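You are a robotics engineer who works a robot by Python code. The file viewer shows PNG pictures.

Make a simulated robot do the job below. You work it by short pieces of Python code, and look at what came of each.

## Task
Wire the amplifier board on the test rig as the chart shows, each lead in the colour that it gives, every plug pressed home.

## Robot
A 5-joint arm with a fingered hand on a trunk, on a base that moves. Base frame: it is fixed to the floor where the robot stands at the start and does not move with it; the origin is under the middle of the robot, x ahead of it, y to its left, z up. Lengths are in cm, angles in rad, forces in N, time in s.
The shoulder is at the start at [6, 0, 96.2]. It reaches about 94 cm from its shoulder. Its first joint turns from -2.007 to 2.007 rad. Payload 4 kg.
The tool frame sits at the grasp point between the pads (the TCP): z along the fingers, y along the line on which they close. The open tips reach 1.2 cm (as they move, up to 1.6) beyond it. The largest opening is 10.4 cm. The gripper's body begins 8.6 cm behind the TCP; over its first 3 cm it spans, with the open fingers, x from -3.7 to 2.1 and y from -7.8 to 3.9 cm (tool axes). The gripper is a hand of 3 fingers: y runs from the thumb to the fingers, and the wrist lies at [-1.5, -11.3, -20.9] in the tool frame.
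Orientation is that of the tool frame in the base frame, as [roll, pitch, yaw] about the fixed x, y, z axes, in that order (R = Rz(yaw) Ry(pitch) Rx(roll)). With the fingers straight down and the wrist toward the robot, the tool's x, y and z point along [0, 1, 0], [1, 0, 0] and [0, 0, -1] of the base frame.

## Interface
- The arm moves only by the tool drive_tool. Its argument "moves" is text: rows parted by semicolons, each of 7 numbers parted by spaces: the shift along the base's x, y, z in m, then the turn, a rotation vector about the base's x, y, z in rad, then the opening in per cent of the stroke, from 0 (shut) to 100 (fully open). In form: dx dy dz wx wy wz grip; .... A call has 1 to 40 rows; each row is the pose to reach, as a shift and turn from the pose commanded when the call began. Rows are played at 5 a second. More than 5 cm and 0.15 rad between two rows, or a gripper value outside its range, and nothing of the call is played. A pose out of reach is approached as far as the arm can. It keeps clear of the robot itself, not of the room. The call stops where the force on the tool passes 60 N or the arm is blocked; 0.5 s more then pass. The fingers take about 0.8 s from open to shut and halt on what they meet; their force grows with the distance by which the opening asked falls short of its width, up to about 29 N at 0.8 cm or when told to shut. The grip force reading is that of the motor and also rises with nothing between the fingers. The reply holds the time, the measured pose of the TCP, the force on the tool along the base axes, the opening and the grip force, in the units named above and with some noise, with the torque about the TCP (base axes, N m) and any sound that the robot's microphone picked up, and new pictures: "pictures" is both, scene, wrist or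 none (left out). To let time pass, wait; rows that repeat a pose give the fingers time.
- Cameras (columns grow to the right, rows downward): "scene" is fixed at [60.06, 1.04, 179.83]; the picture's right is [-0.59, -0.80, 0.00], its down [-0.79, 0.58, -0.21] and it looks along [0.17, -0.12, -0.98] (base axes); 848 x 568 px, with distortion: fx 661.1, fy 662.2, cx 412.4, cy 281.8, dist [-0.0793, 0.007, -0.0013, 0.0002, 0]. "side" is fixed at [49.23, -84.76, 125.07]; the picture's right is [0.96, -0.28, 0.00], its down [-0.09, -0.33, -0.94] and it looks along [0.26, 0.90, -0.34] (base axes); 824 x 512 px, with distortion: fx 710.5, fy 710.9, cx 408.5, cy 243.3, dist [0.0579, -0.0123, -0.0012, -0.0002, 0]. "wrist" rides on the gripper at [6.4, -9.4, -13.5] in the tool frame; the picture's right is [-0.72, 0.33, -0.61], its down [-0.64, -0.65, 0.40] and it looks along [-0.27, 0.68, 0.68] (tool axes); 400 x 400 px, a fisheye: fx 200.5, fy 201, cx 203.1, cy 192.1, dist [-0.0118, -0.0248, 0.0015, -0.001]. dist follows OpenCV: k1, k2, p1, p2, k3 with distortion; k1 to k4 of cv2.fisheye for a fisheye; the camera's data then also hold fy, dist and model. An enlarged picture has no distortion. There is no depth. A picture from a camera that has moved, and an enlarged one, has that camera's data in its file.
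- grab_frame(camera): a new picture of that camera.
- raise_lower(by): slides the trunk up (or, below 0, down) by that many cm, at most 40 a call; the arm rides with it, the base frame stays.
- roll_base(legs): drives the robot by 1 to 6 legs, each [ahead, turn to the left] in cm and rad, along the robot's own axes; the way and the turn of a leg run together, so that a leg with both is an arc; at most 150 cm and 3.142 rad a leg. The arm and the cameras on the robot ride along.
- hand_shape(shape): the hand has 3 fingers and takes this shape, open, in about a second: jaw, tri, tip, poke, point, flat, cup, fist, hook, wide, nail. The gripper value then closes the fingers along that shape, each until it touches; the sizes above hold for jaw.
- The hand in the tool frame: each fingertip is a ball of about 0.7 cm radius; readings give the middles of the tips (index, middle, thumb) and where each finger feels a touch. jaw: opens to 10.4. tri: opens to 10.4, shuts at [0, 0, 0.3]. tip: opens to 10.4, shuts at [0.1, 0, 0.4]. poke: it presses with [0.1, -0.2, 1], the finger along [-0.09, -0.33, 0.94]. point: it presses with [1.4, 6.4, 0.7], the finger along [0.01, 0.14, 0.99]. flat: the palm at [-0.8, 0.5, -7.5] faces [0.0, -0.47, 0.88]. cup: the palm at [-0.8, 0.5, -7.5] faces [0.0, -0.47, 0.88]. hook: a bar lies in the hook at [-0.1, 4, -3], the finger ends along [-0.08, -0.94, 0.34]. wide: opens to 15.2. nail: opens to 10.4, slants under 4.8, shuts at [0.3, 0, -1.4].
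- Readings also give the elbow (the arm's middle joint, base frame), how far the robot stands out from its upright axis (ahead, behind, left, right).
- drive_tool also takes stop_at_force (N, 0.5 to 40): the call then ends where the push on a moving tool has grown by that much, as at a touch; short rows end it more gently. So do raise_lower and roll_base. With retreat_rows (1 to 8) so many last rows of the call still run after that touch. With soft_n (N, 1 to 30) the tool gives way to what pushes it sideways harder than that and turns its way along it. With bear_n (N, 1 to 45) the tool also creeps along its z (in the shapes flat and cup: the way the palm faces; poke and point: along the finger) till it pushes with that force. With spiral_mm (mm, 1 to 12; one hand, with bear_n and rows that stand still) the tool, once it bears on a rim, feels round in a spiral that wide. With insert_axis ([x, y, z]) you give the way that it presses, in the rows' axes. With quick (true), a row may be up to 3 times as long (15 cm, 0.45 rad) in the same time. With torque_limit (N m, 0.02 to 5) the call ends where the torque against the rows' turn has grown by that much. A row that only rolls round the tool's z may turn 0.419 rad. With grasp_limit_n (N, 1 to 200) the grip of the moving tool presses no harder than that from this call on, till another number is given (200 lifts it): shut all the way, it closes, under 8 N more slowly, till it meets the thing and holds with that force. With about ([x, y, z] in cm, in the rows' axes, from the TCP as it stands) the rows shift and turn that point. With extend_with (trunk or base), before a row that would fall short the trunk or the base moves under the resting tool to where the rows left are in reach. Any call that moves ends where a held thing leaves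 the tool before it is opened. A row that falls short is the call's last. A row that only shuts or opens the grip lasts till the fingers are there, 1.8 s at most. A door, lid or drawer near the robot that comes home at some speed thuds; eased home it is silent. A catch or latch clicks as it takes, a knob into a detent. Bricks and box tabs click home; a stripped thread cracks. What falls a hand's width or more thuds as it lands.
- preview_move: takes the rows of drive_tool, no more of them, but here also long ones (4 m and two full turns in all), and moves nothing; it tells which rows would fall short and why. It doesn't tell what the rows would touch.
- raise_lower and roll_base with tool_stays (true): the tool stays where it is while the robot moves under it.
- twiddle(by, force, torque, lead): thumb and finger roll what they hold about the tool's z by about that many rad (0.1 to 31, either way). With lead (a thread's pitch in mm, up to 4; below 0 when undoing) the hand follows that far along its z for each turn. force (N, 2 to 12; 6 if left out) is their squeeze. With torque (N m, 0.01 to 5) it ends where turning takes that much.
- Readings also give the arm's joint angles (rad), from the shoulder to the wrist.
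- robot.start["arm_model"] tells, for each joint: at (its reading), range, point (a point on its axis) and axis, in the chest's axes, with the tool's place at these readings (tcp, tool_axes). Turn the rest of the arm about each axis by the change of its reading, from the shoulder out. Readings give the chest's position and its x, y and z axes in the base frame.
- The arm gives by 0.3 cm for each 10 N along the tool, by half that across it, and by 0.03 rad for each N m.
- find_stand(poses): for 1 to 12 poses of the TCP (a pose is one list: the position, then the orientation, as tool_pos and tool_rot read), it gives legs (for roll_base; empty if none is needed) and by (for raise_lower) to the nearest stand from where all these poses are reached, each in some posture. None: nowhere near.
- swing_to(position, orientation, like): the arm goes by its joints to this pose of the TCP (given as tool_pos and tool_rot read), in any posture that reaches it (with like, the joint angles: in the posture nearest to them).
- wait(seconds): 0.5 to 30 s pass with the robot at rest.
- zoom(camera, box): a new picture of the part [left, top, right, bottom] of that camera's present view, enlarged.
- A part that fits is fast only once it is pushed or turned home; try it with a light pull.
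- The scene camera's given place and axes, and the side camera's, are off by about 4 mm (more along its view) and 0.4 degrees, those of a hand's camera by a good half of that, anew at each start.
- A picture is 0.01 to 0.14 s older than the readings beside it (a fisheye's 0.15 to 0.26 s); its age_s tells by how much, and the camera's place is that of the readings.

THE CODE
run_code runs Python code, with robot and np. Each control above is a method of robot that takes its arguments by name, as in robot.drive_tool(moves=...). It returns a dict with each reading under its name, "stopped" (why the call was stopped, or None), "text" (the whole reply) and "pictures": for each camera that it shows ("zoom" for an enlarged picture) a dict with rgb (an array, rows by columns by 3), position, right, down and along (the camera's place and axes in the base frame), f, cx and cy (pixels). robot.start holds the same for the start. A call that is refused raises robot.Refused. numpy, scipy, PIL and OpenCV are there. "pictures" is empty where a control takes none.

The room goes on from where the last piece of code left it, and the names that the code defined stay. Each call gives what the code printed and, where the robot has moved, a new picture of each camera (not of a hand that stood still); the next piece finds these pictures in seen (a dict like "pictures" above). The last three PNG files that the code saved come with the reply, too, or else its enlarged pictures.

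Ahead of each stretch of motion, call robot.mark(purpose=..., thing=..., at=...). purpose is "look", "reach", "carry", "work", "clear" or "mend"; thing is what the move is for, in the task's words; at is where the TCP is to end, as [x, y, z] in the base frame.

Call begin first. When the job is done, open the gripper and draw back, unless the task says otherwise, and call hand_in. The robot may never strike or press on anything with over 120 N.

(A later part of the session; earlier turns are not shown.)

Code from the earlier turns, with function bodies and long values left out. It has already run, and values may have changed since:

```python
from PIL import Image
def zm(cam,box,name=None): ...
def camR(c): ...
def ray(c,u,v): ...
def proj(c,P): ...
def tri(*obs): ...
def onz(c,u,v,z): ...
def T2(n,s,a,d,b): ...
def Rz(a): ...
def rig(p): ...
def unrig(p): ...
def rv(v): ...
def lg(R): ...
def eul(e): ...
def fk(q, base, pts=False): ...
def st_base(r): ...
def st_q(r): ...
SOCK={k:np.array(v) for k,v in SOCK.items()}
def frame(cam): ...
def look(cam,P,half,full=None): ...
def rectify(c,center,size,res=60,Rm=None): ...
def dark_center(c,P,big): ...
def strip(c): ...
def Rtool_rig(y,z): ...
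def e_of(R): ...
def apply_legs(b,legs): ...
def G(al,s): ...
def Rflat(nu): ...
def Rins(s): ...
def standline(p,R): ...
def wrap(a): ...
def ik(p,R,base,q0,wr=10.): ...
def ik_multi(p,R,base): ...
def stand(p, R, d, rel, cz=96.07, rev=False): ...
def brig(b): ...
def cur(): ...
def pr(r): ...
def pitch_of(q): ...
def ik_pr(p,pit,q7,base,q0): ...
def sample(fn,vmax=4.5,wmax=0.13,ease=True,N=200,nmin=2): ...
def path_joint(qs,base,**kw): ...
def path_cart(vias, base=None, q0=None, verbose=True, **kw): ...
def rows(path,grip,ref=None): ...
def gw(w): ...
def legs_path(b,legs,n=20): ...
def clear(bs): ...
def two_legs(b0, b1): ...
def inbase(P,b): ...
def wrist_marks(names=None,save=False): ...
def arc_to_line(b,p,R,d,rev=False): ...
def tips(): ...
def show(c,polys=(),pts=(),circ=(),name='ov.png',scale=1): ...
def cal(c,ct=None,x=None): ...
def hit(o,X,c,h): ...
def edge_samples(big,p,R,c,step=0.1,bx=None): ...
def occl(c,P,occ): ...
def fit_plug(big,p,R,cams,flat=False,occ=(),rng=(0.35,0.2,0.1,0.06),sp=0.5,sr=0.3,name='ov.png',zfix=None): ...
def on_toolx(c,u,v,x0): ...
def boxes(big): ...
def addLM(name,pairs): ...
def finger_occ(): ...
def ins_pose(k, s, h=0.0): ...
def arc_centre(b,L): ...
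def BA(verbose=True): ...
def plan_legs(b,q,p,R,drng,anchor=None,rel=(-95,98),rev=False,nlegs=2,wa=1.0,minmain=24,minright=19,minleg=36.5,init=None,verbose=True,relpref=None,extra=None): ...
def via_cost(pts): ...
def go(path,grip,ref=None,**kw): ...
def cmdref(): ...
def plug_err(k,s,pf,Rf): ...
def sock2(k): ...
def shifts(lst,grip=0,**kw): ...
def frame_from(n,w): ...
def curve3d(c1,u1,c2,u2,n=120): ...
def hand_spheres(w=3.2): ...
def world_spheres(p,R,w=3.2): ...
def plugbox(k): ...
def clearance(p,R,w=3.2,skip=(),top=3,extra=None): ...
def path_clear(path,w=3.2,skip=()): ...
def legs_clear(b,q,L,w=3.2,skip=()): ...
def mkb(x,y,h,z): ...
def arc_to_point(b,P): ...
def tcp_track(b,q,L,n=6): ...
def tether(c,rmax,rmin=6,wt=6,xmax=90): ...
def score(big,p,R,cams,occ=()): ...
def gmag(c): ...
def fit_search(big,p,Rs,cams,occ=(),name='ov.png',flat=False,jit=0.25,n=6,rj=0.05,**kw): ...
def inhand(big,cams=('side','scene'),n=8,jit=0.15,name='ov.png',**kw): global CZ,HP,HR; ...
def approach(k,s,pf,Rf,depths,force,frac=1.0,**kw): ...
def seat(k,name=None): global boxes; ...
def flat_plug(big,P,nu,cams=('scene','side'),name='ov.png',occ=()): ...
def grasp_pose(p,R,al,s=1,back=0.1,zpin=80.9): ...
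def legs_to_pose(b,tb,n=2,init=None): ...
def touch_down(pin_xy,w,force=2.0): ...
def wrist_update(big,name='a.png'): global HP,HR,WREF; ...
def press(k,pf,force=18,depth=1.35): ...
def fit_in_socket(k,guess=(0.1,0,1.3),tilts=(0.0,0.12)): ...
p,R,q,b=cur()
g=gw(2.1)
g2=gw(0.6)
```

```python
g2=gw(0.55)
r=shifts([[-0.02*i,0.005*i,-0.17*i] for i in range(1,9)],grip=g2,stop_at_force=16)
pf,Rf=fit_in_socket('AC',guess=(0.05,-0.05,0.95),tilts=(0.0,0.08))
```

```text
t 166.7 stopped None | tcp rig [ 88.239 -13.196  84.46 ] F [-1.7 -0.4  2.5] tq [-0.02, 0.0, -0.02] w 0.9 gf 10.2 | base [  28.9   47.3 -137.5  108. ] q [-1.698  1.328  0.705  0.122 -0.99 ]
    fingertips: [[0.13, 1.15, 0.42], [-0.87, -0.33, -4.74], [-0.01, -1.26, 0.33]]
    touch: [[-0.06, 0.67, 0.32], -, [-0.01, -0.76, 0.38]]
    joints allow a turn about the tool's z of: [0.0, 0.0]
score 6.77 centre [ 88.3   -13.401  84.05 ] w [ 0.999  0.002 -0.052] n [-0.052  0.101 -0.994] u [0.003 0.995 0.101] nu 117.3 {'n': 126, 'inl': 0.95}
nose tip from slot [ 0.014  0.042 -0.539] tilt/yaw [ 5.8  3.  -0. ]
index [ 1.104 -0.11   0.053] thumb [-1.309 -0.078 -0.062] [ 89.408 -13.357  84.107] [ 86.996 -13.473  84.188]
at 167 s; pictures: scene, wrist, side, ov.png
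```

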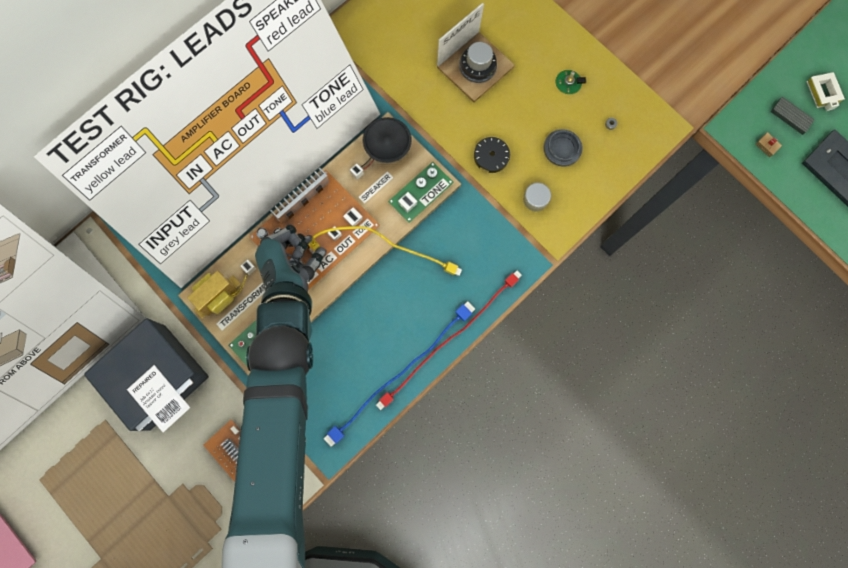

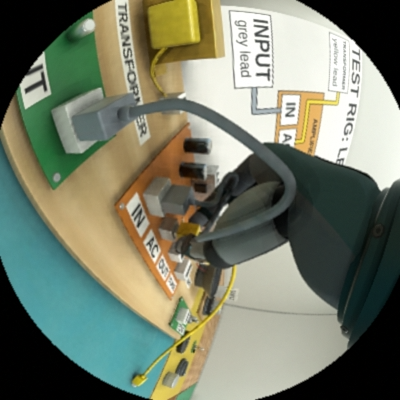

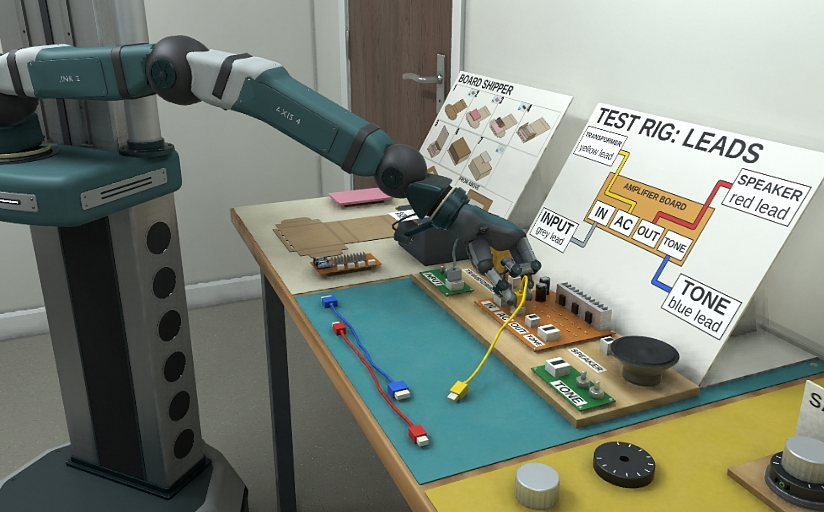

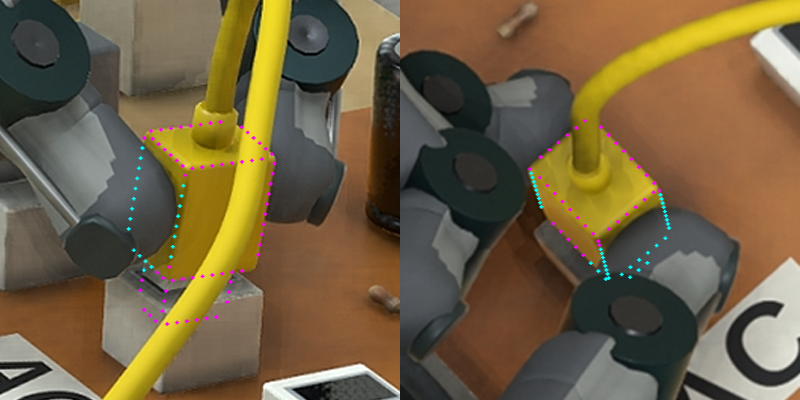

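```python
r=shifts([[-0.03,0.08,0],[-0.05,0.17,-0.05],[-0.06,0.22,-0.2],[-0.06,0.26,-0.4],[-0.06,0.3,-0.6],[-0.06,0.32,-0.8]],grip=0,stop_at_force=14,grasp_limit_n=15)
pf,Rf=fit_in_socket('AC',guess=(0.05,-0.05,0.95),tilts=(0.0,0.08))
```

```text
t 168.2 stopped None | tcp rig [ 88.16  -12.944  84.23 ] F [ 0.6 -1.8 10. ] tq [-0.03, -0.09, -0.09] w 0.81 gf 14.6 | base [  28.9   47.4 -137.5  108.2] q [-1.7    1.319  0.737  0.093 -0.988]
    fingertips: [[0.13, 1.15, 0.42], [-0.83, -0.32, -5.81], [-0.33, -0.98, 0.28]]
    touch: [[0.19, 0.83, 0.44], -, [-0.18, -0.55, 0.25]]
    joints allow a turn about the tool's z of: [0.0, 0.0]
score 7.09 centre [ 88.371 -13.234  84.015] w [ 0.995  0.012 -0.102] n [-0.102  0.003 -0.995] u [-0.011  1.     0.005] nu 178.0 {'n': 100, 'inl': 0.95}
nose tip from slot [ 0.004  0.05  -0.575] tilt/yaw [0.2 5.8 0.7]
index [0.968 0.032 0.115] thumb [-1.195 -0.086 -0.159] [ 89.33  -13.108  83.885] [ 87.193 -13.407  84.222]
at 168 s; pictures: scene, wrist, side, ov.png
```

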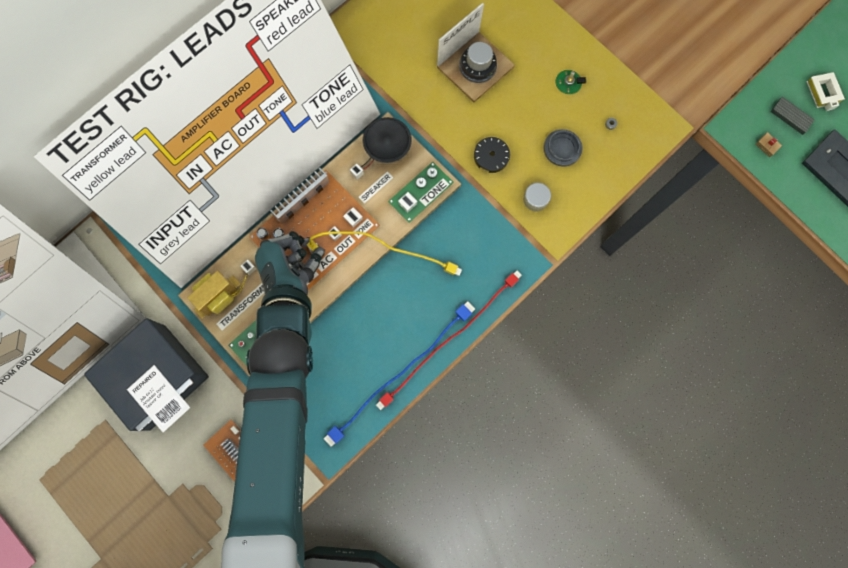

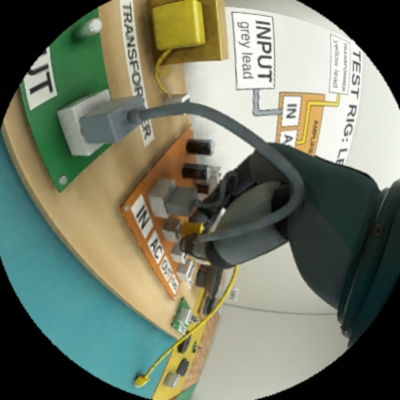

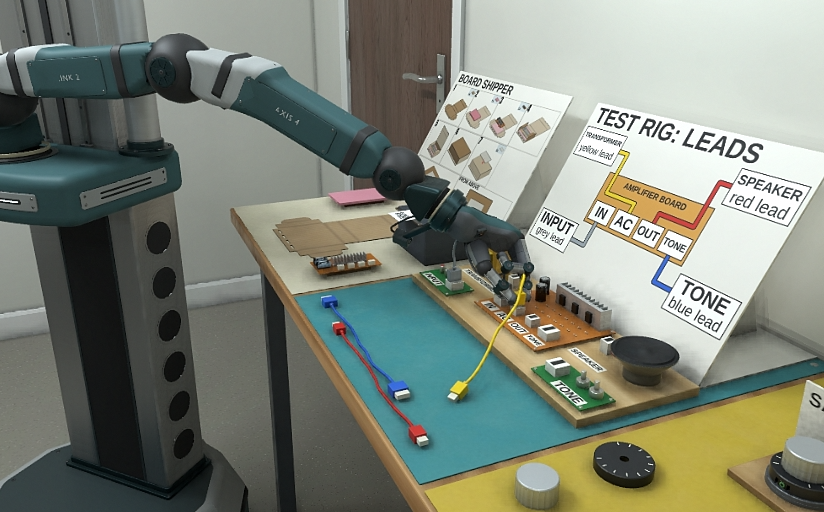

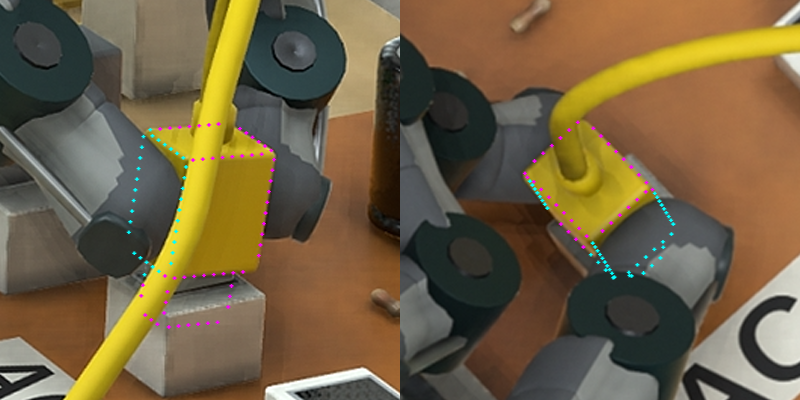

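```python
r=shifts([[-0.12,-0.02,-0.03],[-0.24,-0.04,-0.08],[-0.34,-0.05,-0.16],[-0.42,-0.05,-0.26],[-0.46,-0.05,-0.36]],grip=0,stop_at_force=12)
pf,Rf=fit_in_socket('AC',guess=(0.0,0.0,0.95),tilts=(0.0,0.08))
```

```text
t 169.6 stopped None | tcp rig [ 87.942 -12.907  84.08 ] F [ 5.8 -0.4 11.9] tq [-0.04, -0.13, -0.04] w 0.85 gf 15.1 | base [  28.9   47.4 -137.4  108.2] q [-1.698  1.314  0.756  0.077 -0.988]
    fingertips: [[0.04, 1.39, 0.4], [-0.83, -0.32, -5.81], [-0.36, -0.9, 0.23]]
    touch: [[0.05, 1.03, 0.38], -, [-0.26, -0.33, 0.36]]
    joints allow a turn about the tool's z of: [0.0, 0.0]
score 7.45 centre [ 88.338 -13.218  83.987] w [ 0.997  0.02  -0.071] n [-0.07  -0.011 -0.997] u [-0.021  1.    -0.009] nu -171.4 {'n': 116, 'inl': 0.97}
nose tip from slot [ 0.022  0.043 -0.608] tilt/yaw [-0.6  4.   1.2]
index [1.024 0.09  0.081] thumb [-1.295 -0.052 -0.109] [ 89.351 -13.117  83.824] [ 87.053 -13.352  84.132]
at 170 s; pictures: scene, wrist, side, ov.png
```

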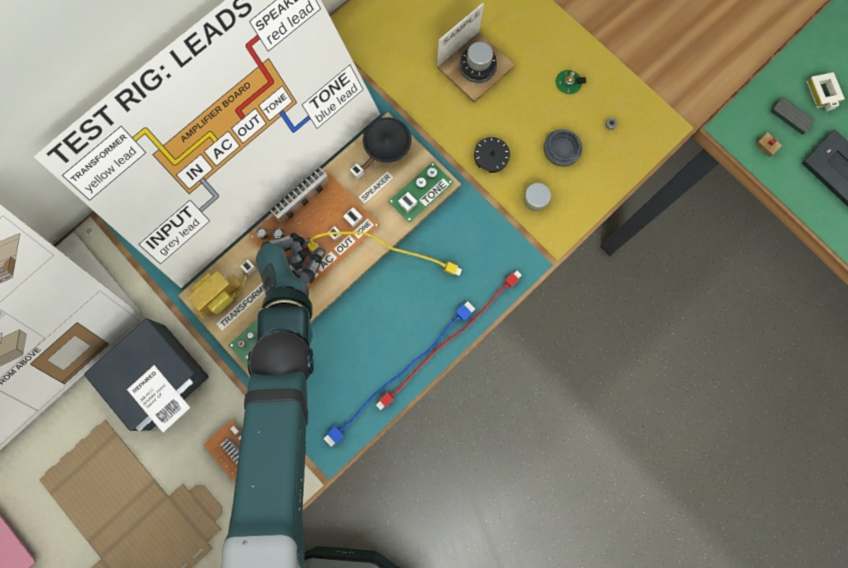

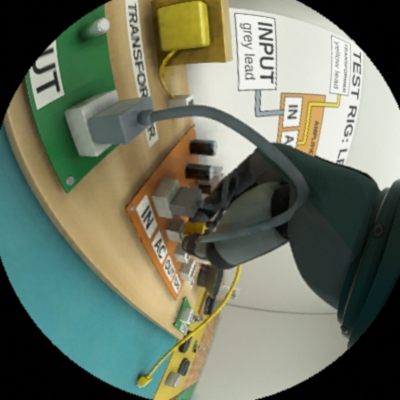

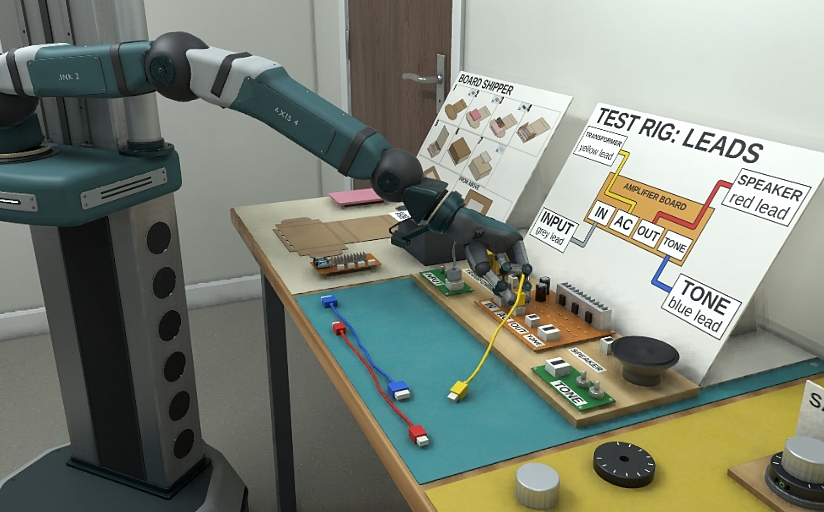

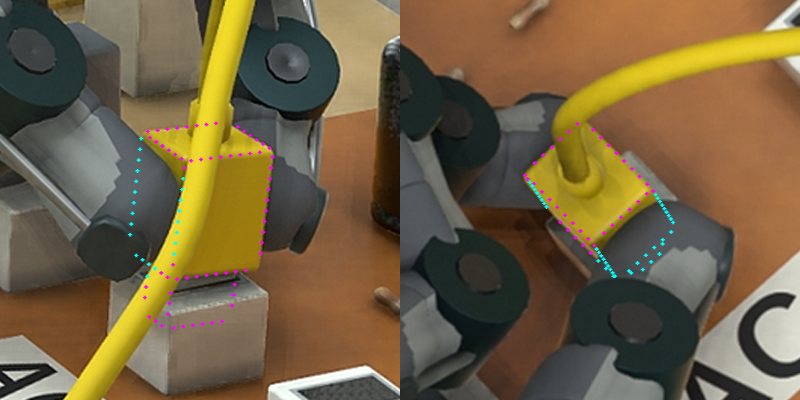

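```python
r=shifts([[0,0,-0.12],[0,0,-0.25],[0,0,-0.38],[0,0,-0.5],[0,0,-0.6]],grip=0,stop_at_force=12,grasp_limit_n=18)
pf,Rf=fit_in_socket('AC',guess=(0.0,0.0,0.9),tilts=(0.0,0.08))
```

```text
t 171.2 stopped None | tcp rig [ 87.742 -12.983  83.64 ] F [ 2.5 -0.2 17.3] tq [-0.05, -0.11, -0.12] w 0.77 gf 18.0 | base [  28.7   47.4 -137.5  108.1] q [-1.698  1.319  0.757  0.065 -0.986]
    fingertips: [[0.28, 1.43, 0.49], [-0.8, -0.19, -5.89], [-0.53, -0.79, 0.15]]
    touch: [[0.36, 1.01, 0.53], -, [-0.42, -0.36, 0.2]]
    joints allow a turn about the tool's z of: [0.0, 0.0]
score 7.89 centre [ 88.351 -13.197  83.924] w [ 0.996  0.033 -0.082] n [-0.082 -0.021 -0.996] u [-0.035  0.999 -0.018] nu -165.9 {'n': 131, 'inl': 0.95}
nose tip from slot [ 0.016  0.047 -0.669] tilt/yaw [-1.1  4.7  1.9]
index [0.911 0.687 0.095] thumb [-1.396  0.175 -0.242] [ 89.199 -13.087  83.162] [ 86.954 -13.489  83.869]
at 171 s; pictures: scene, wrist, side, ov.png
```

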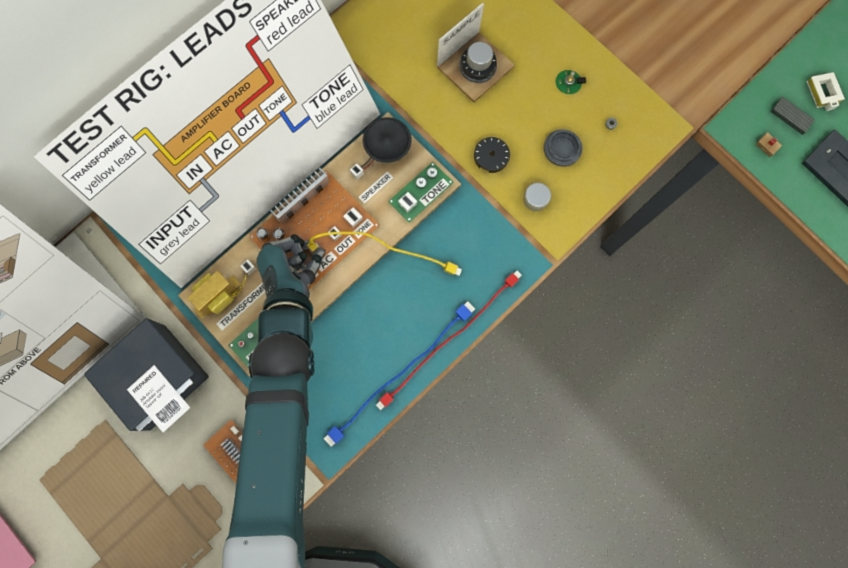

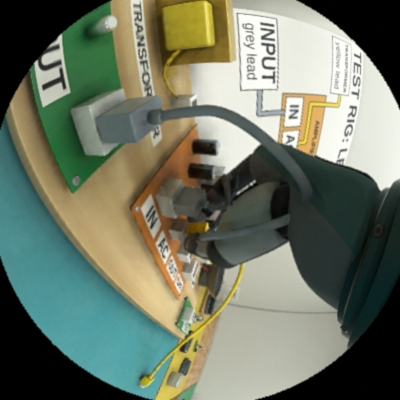

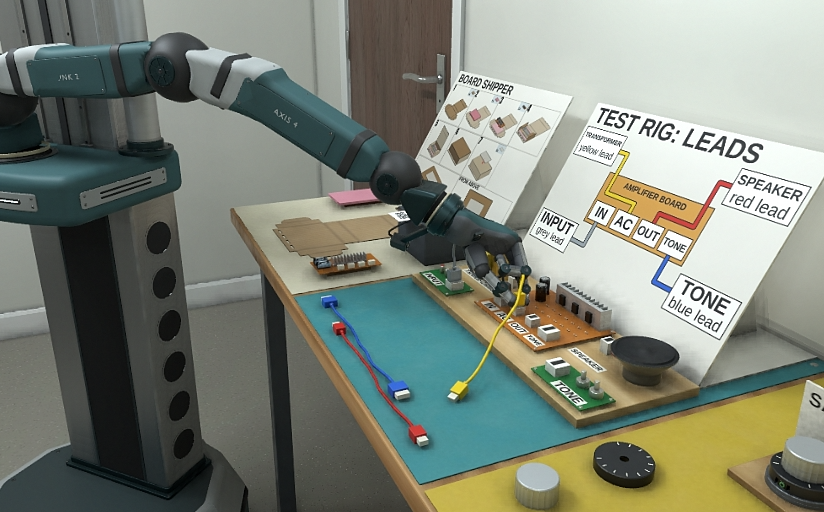

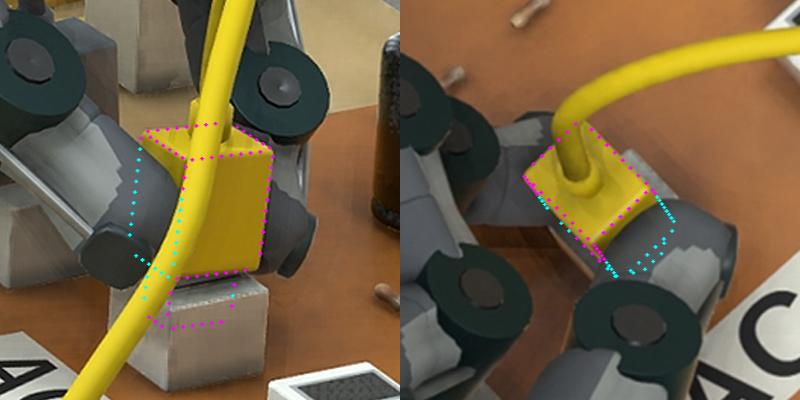

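```python
robot.mark(purpose="mend",thing="yellow plug in AC socket",at=(cur()[0]+unrig([0.6,0,2.1])).tolist())
g=gw(2.0)
r=shifts([[0.2,0,0.55],[0.4,0,1.05],[0.45,0,1.15],[0.5,0,1.3],[0.55,-0.02,2.3],[0.6,-0.03,3.25],[0.6,-0.03,3.3],[0.6,-0.03,3.3]],grip=[0,0,g,g,g,g,0,0],grasp_limit_n=12)
pf,Rf=fit_in_socket('AC',guess=(0.1,0.0,1.0),tilts=(0.0,0.08))
```

```text
t 174.5 stopped None | tcp rig [ 88.265 -12.826  86.07 ] F [1.  1.2 1.8] tq [0.0, -0.02, -0.03] w 0.0 gf 11.7 | base [  29.    47.3 -137.5  108. ] q [-1.702  1.286  0.744  0.126 -0.988]
    fingertips: [[0.21, 0.05, 0.38], [-0.9, -0.37, -4.83], [0.04, -0.72, 0.51]]
    joints allow a turn about the tool's z of: [0.0, 0.0]
    heard: snap
score 5.02 centre [ 88.239 -13.461  83.902] w [ 0.991  0.042 -0.124] n [-0.124 -0.008 -0.992] u [-0.042  0.999 -0.003] nu -176.4 {'n': 96, 'inl': 0.93}
nose tip from slot [-0.165 -0.196 -0.684] tilt/yaw [-0.3  7.1  2.4]
index [-0.104 -1.752  0.515] thumb [-0.87  -1.656  0.31 ] [ 88.332 -12.937  85.653] [ 87.569 -13.175  85.652]
at 175 s; pictures: scene, wrist, side, ov.png
```

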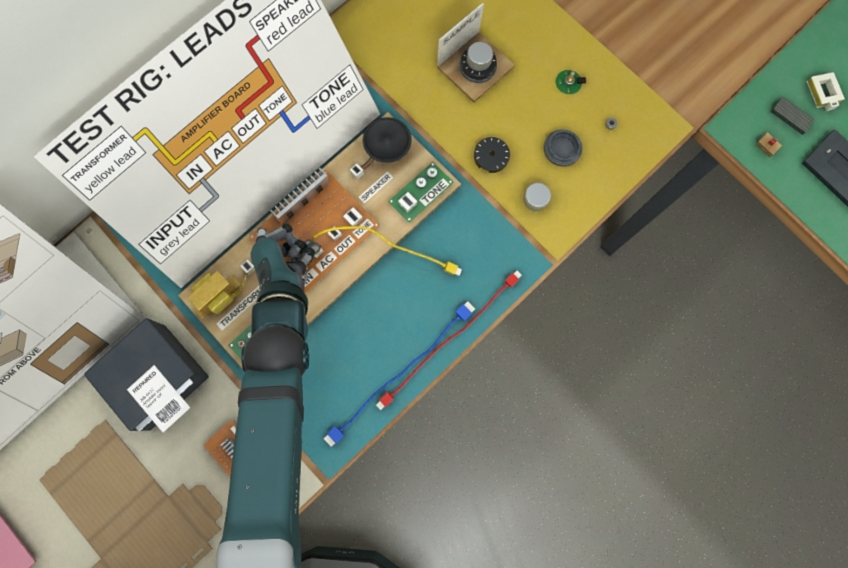

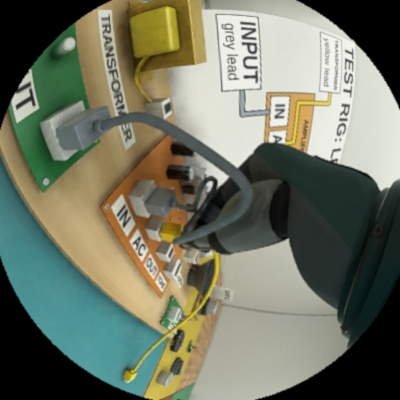

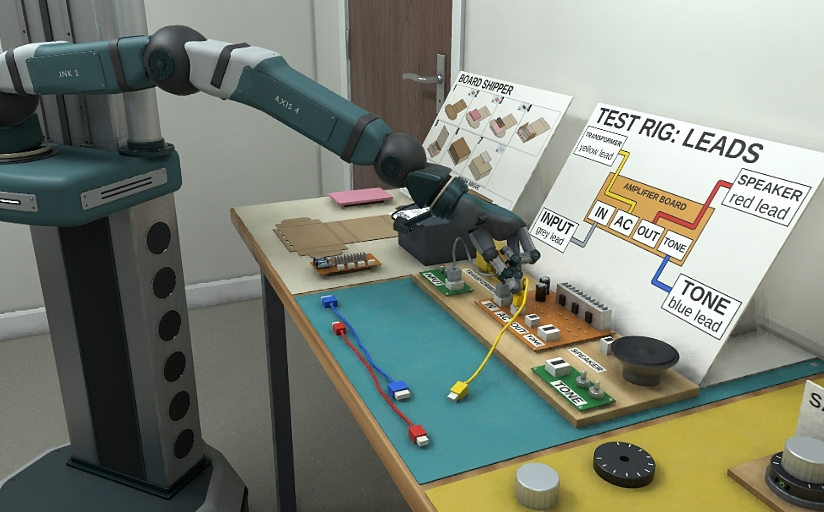

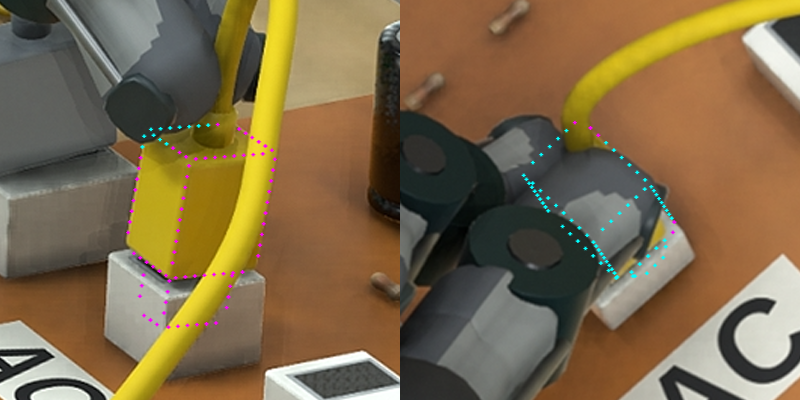

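```python
robot.mark(purpose="work",thing="yellow plug in AC socket",at=(cur()[0]+unrig([0.1,-0.1,-0.6])).tolist())
r=shifts([[0.12,-0.12,-0.15]]+[[0.15,-0.18,-0.15-0.17*i] for i in range(1,10)],grip=0,stop_at_force=14)
pf,Rf=fit_in_socket('AC',guess=(0.1,0.0,0.92),tilts=(0.0,0.08))
```

```text
t 176.9 stopped stopped in row 9: the force on the tool changed by as much as was asked; the commanded pose now lies on the row's line, as far along as the tool got | tcp rig [ 88.435 -13.159  85.78 ] F [-1.7  2.6  3.7] tq [-0.01, -0.02, -0.02] w 0.0 gf 12.0 | base [  28.9   47.3 -137.5  108. ] q [-1.702  1.304  0.717  0.131 -0.988]
    fingertips: [[0.22, -0.22, 0.27], [-0.81, -0.26, -5.93], [-0.23, -0.66, 0.43]]
    joints allow a turn about the tool's z of: [0.0, 0.0]
    stopped in row 9: the force on the tool changed by as much as was asked; the commanded pose now lies on the row's line, as far along as the tool got
score 4.76 centre [ 88.202 -13.682  83.832] w [ 0.967  0.03  -0.252] n [-0.252 -0.027 -0.967] u [-0.036  0.999 -0.018] nu -173.9 {'n': 85, 'inl': 0.92}
nose tip from slot [-0.412 -0.448 -0.714] tilt/yaw [-1.3 14.6  1.9]
index [-0.361 -1.561  0.455] thumb [-0.839 -1.618  0.019] [ 88.229 -13.197  85.425] [ 87.797 -13.645  85.609]
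at 177 s; pictures: scene, wrist, side, ov.png
```

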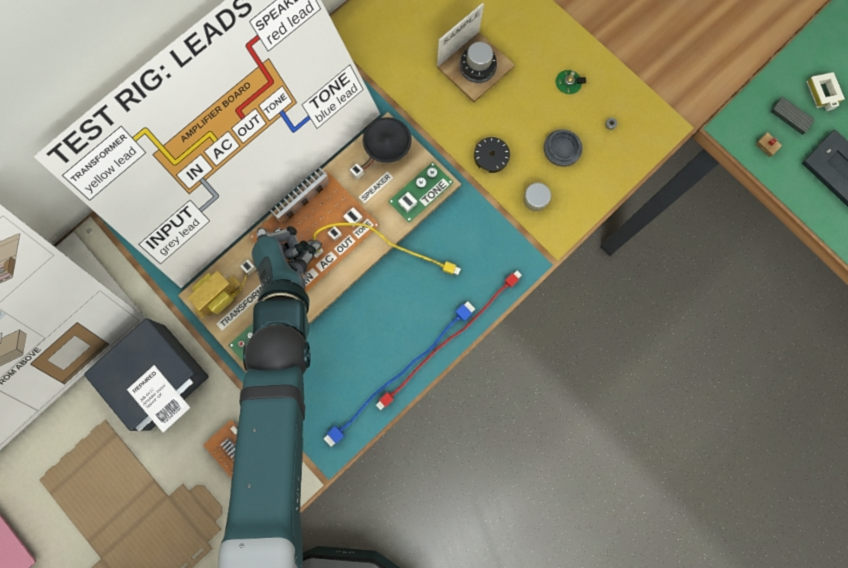

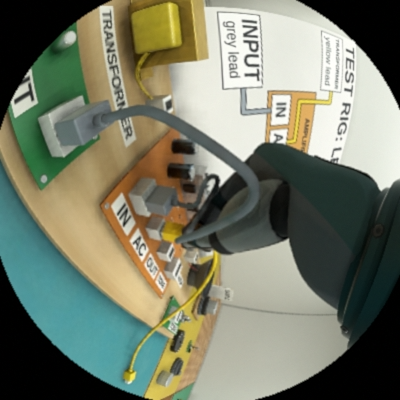

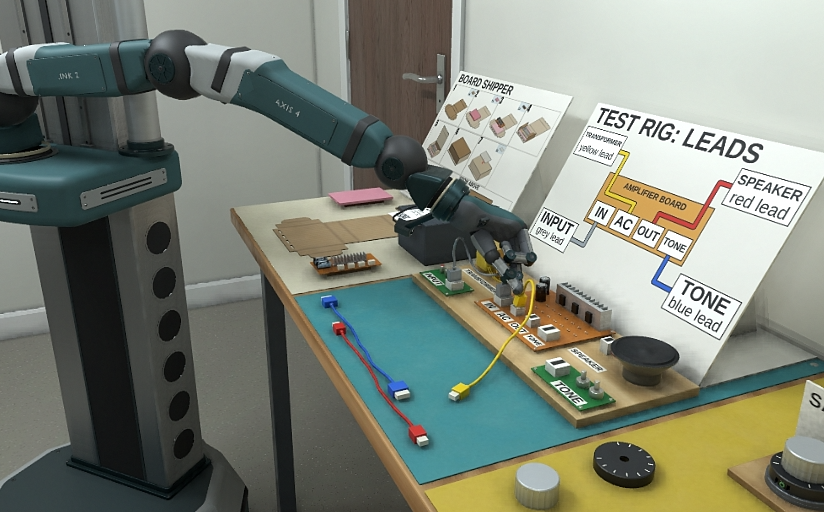

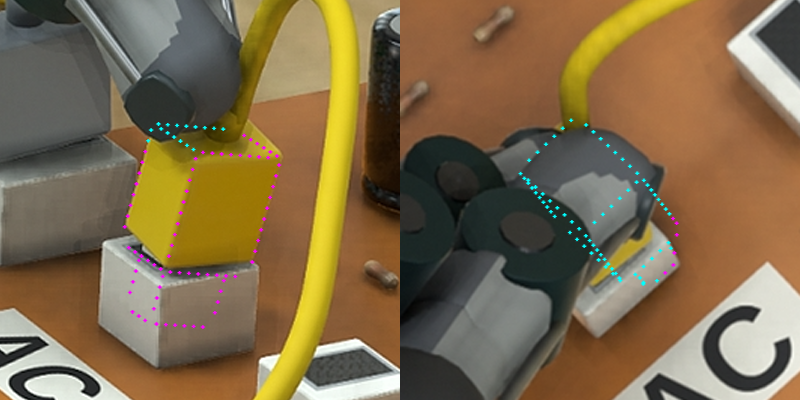

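```python
robot.mark(purpose="clear",thing="yellow plug in AC socket",at=(cur()[0]+unrig([-0.2,0.5,0.6])).tolist())
g=gw(2.2)
r=shifts([[-0.1,0.25,0.4],[-0.15,0.4,0.7],[-0.15,0.4,0.7]],grip=[0,g,g])
pf,Rf=fit_in_socket('AC',guess=(0.1,0.0,0.92),tilts=(0.0,0.08))
z=look('side',SOCK['AC']+unrig([0,1.5,0.5]),60);Image.fromarray(z['rgb']).save('z1.png')
```

```text
t 178.0 stopped None | tcp rig [ 88.099 -12.695  86.26 ] F [ 0.7 -1.  -0.2] tq [0.01, 0.0, -0.01] w 1.77 gf 0.0 | base [  29.    47.3 -137.5  108. ] q [-1.703  1.276  0.757  0.129 -0.986]
    fingertips: [[0.05, 1.7, 0.38], [-0.84, -0.36, -4.75], [-0.06, -1.94, 0.3]]
    joints allow a turn about the tool's z of: [0.0, 0.0]
score 6.4 centre [ 88.33  -13.459  83.902] w [ 0.996  0.024 -0.09 ] n [-0.092  0.141 -0.986] u [-0.011  0.99   0.142] nu 123.2 {'n': 164, 'inl': 0.95}
nose tip from slot [-0.021  0.051 -0.674] tilt/yaw [8.1 5.2 1. ]
index [ 1.305 -2.128  0.871] thumb [-2.324 -1.83   0.769] [ 89.815 -12.864  86.006] [ 86.176 -13.012  86.023]
at 178 s; pictures: scene, wrist, side, ov.png, z1.png
```

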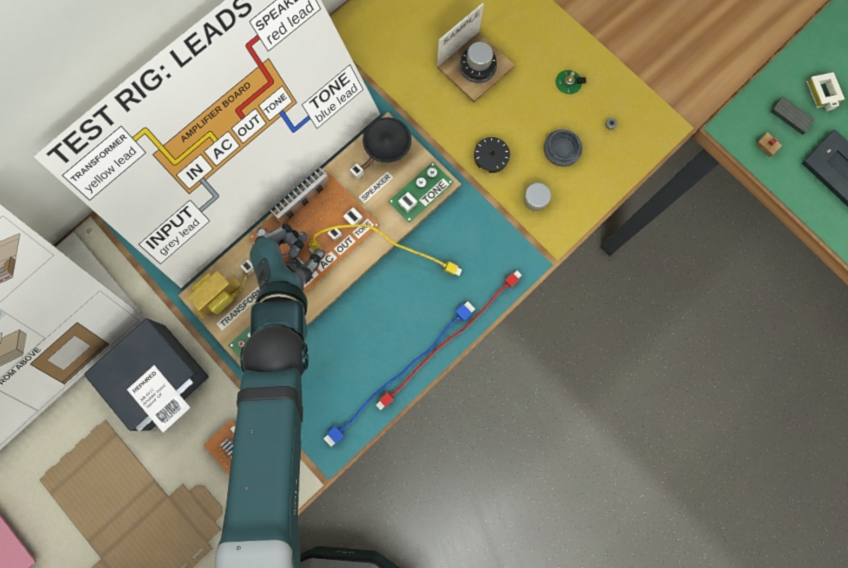

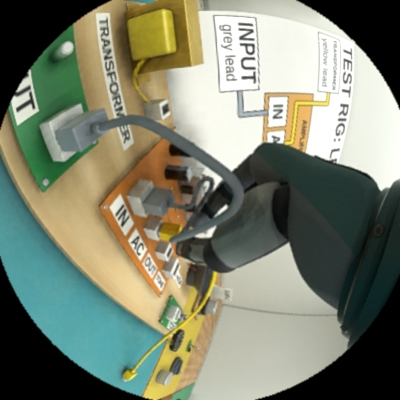

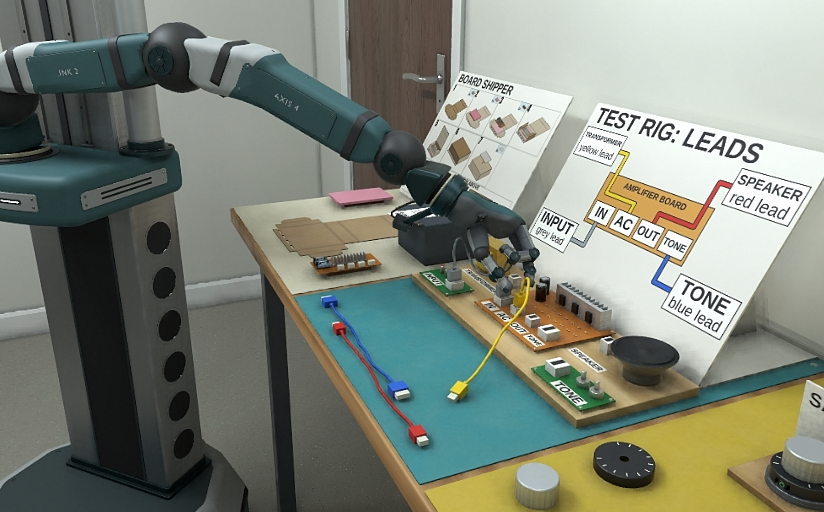

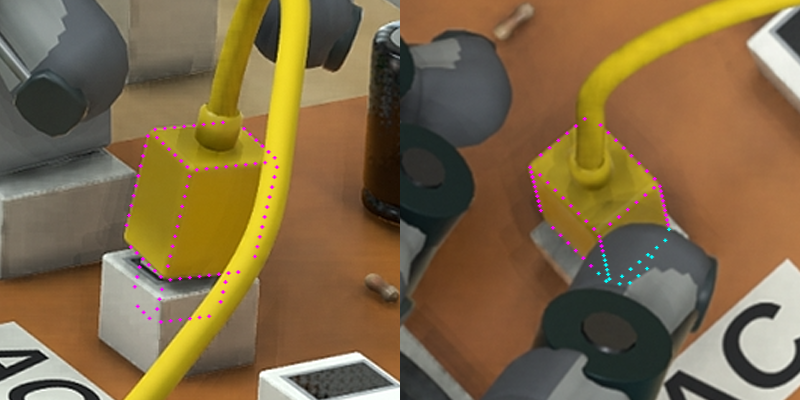

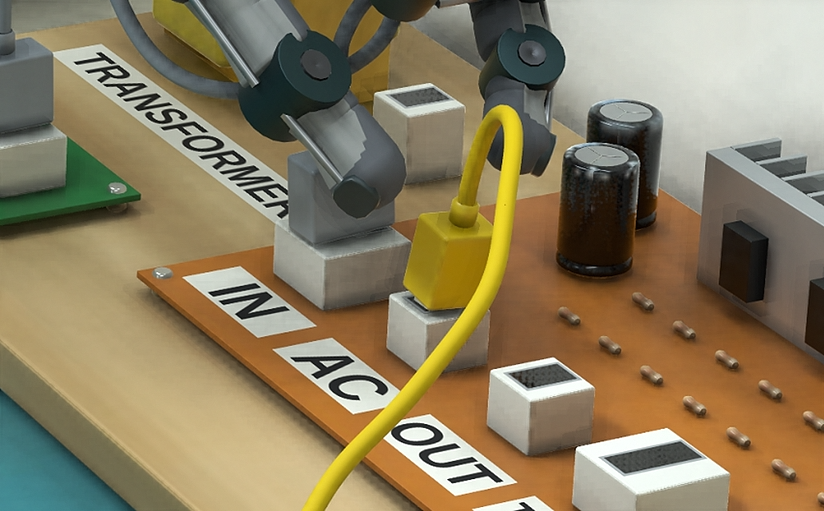

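```python
robot.mark(purpose="work",thing="yellow plug in AC socket",at=(cur()[0]+unrig([0.15,-0.3,-1.9])).tolist())
g=gw(2.2)
r=shifts([[0.18,-0.3,-0.7],[0.28,-0.52,-1.5],[0.28,-0.54,-1.72],[0.28,-0.54,-1.72],[0.2,-0.42,-1.8],[0.1,-0.3,-1.95],[0.05,-0.25,-2.15],[0.02,-0.25,-2.3]],grip=[g,g,g,0,0,0,0,0],grasp_limit_n=8)
pf,Rf=fit_in_socket('AC',guess=(0.05,0.0,0.9),tilts=(0.0,0.08))
```

```text
t 180.9 stopped None | tcp rig [ 88.278 -13.049  84.2  ] F [-0.8 -1.1  5.7] tq [-0.02, 0.05, -0.03] w 0.79 gf 7.8 | base [  28.9   47.3 -137.5  108.1] q [-1.702  1.335  0.7    0.12  -0.988]
    fingertips: [[0.09, 1.0, 0.39], [-0.77, -0.27, -5.67], [-0.18, -1.38, 0.32]]
    touch: [[0.06, 0.59, 0.41], -, [-0.16, -0.8, 0.42]]
    joints allow a turn about the tool's z of: [0.0, 0.0]
score 6.78 centre [ 88.372 -13.284  83.881] w [ 0.996  0.009 -0.087] n [-0.087  0.033 -0.996] u [-0.006  0.999  0.034] nu 159.3 {'n': 134, 'inl': 0.93}
nose tip from slot [ 0.029  0.048 -0.711] tilt/yaw [1.9 5.  0.4]
index [ 0.919 -0.09   0.057] thumb [-1.468 -0.045 -0.149] [ 89.295 -13.223  83.893] [ 86.915 -13.448  84.049]
at 181 s; pictures: scene, wrist, side, ov.png
```

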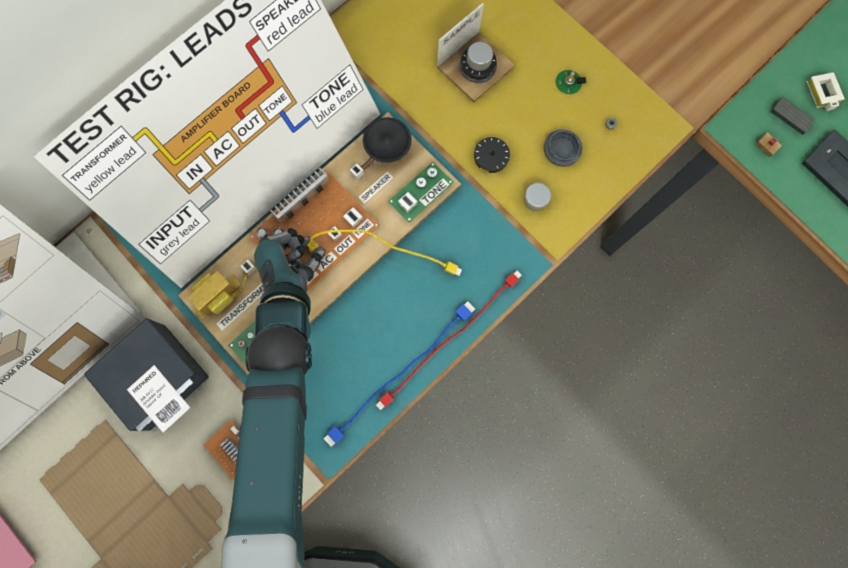

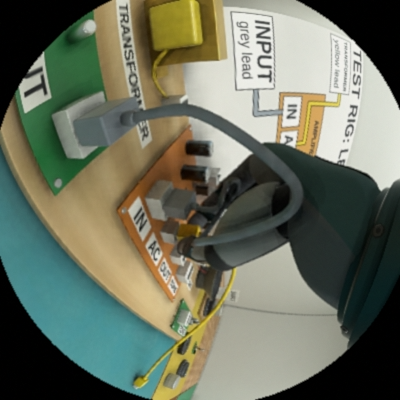

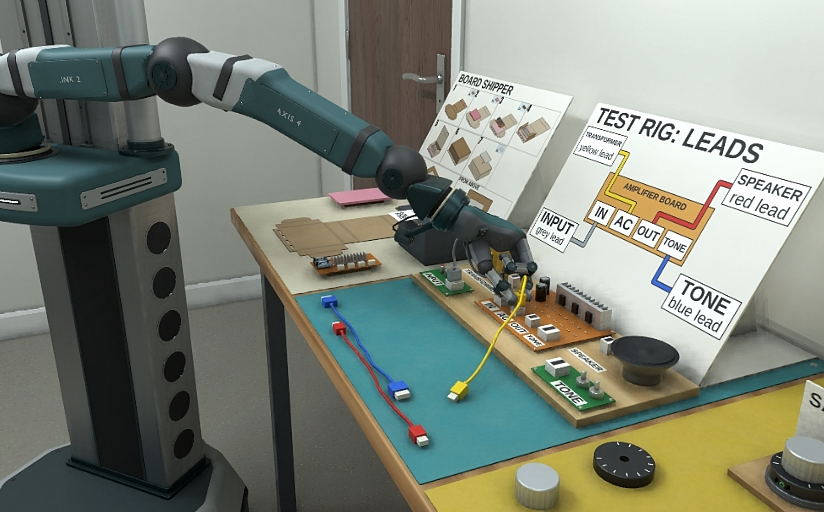

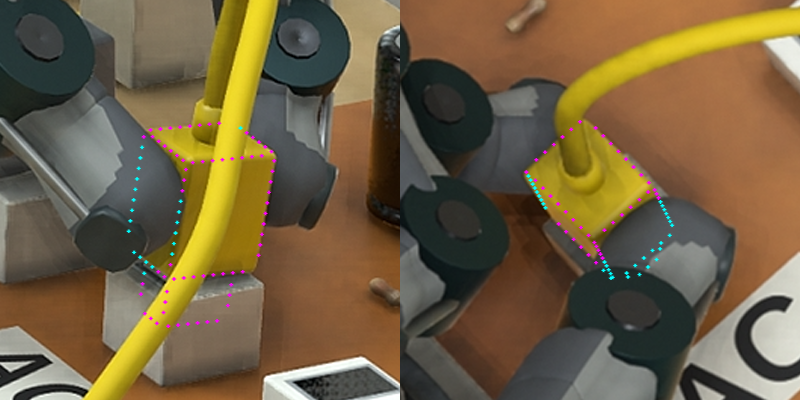

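```python
r=shifts([[-0.15,0.03,-0.05],[-0.3,0.05,-0.12],[-0.42,0.05,-0.22],[-0.42,0.05,-0.3]],grip=0,grasp_limit_n=9)
pf,Rf=fit_in_socket('AC',guess=(0.0,0.0,0.87),tilts=(0.0,0.08))
```

```text
t 182.1 stopped None | tcp rig [ 88.003 -12.824  84.21 ] F [2.6 0.1 8.1] tq [-0.02, -0.04, 0.0] w 0.68 gf 8.6 | base [  28.9   47.3 -137.4  108.1] q [-1.7    1.319  0.738  0.096 -0.988]
    fingertips: [[0.1, 1.15, 0.53], [-0.81, -0.2, -5.93], [-0.25, -1.07, 0.24]]
    touch: [[-0.04, 0.87, 0.46], -, [-0.19, -0.58, 0.31]]
    joints allow a turn about the tool's z of: [0.0, 0.0]
score 7.16 centre [ 88.3   -13.175  83.856] w [ 0.999  0.006 -0.043] n [-0.043 -0.036 -0.998] u [-0.008  0.999 -0.036] nu -139.8 {'n': 115, 'inl': 0.91}
nose tip from slot [ 0.03   0.044 -0.74 ] tilt/yaw [-2.1  2.4  0.4]
index [0.881 0.011 0.086] thumb [-1.366 -0.259 -0.032] [ 89.178 -13.084  83.804] [ 86.946 -13.207  84.174]
at 182 s; pictures: scene, wrist, side, ov.png
```

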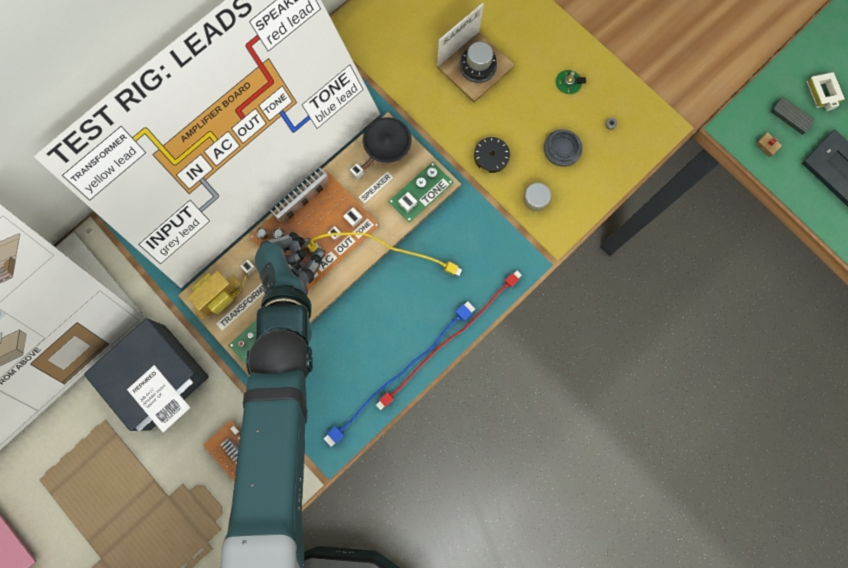

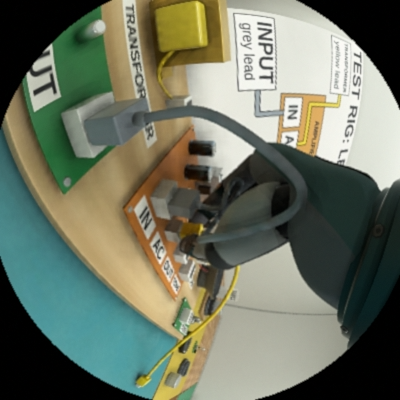

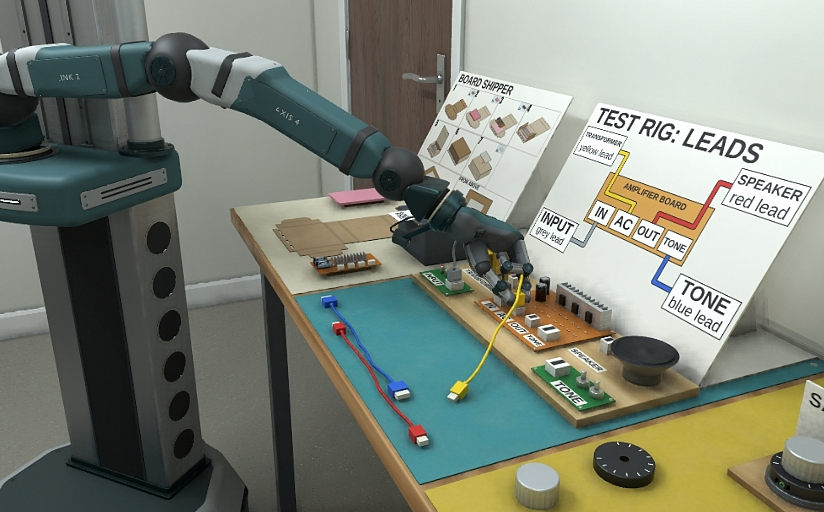

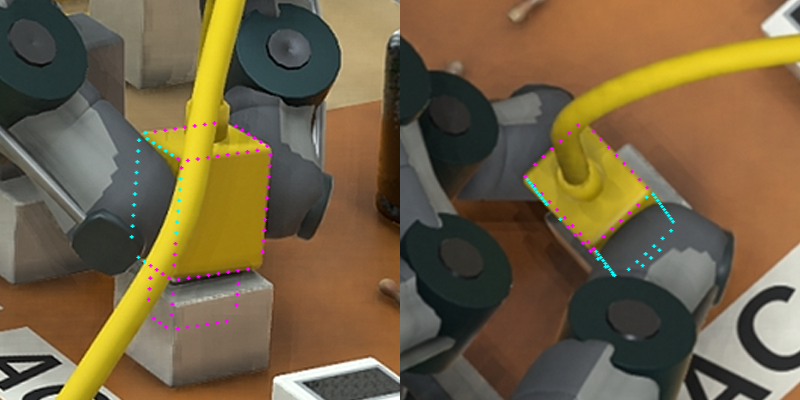

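```python
r=shifts([[0.05,-0.04,0.35],[0.1,-0.06,0.7],[0.1,-0.06,0.95],[0.1,-0.06,0.95],[0.1,-0.06,0.95]],grip=0,grasp_limit_n=8)
pf,Rf=fit_in_socket('AC',guess=(0.0,0.0,0.87),tilts=(0.0,0.08))
```

```text
t 183.1 stopped None | tcp rig [ 88.068 -12.953  84.41 ] F [ 0.9 -1.2  0.7] tq [0.02, -0.03, 0.0] w 0.61 gf 8.2 | base [  29.    47.2 -137.5  108.1] q [-1.7    1.311  0.738  0.112 -0.988]
    mean force: [1.78, -1.41, 0.26]
    fingertips: [[0.1, 1.15, 0.53], [-0.81, -0.2, -5.93], [0.01, -1.22, 0.27]]
    touch: [[0.03, 0.66, 0.36], -, [-0.02, -0.79, 0.34]]
    joints allow a turn about the tool's z of: [0.0, 0.0]
score 7.08 centre [ 88.194 -13.208  83.865] w [0.999 0.037 0.01 ] n [ 0.011 -0.039 -0.999] u [-0.036  0.999 -0.039] nu -73.7 {'n': 114, 'inl': 0.9}
nose tip from slot [ 0.013  0.005 -0.733] tilt/yaw [-2.2 -0.6  2.1]
index [ 1.046 -0.116 -0.046] thumb [-1.328 -0.323  0.073] [ 89.24  -13.211  83.994] [ 86.861 -13.172  84.172]
at 183 s; pictures: scene, wrist, side, ov.png
```

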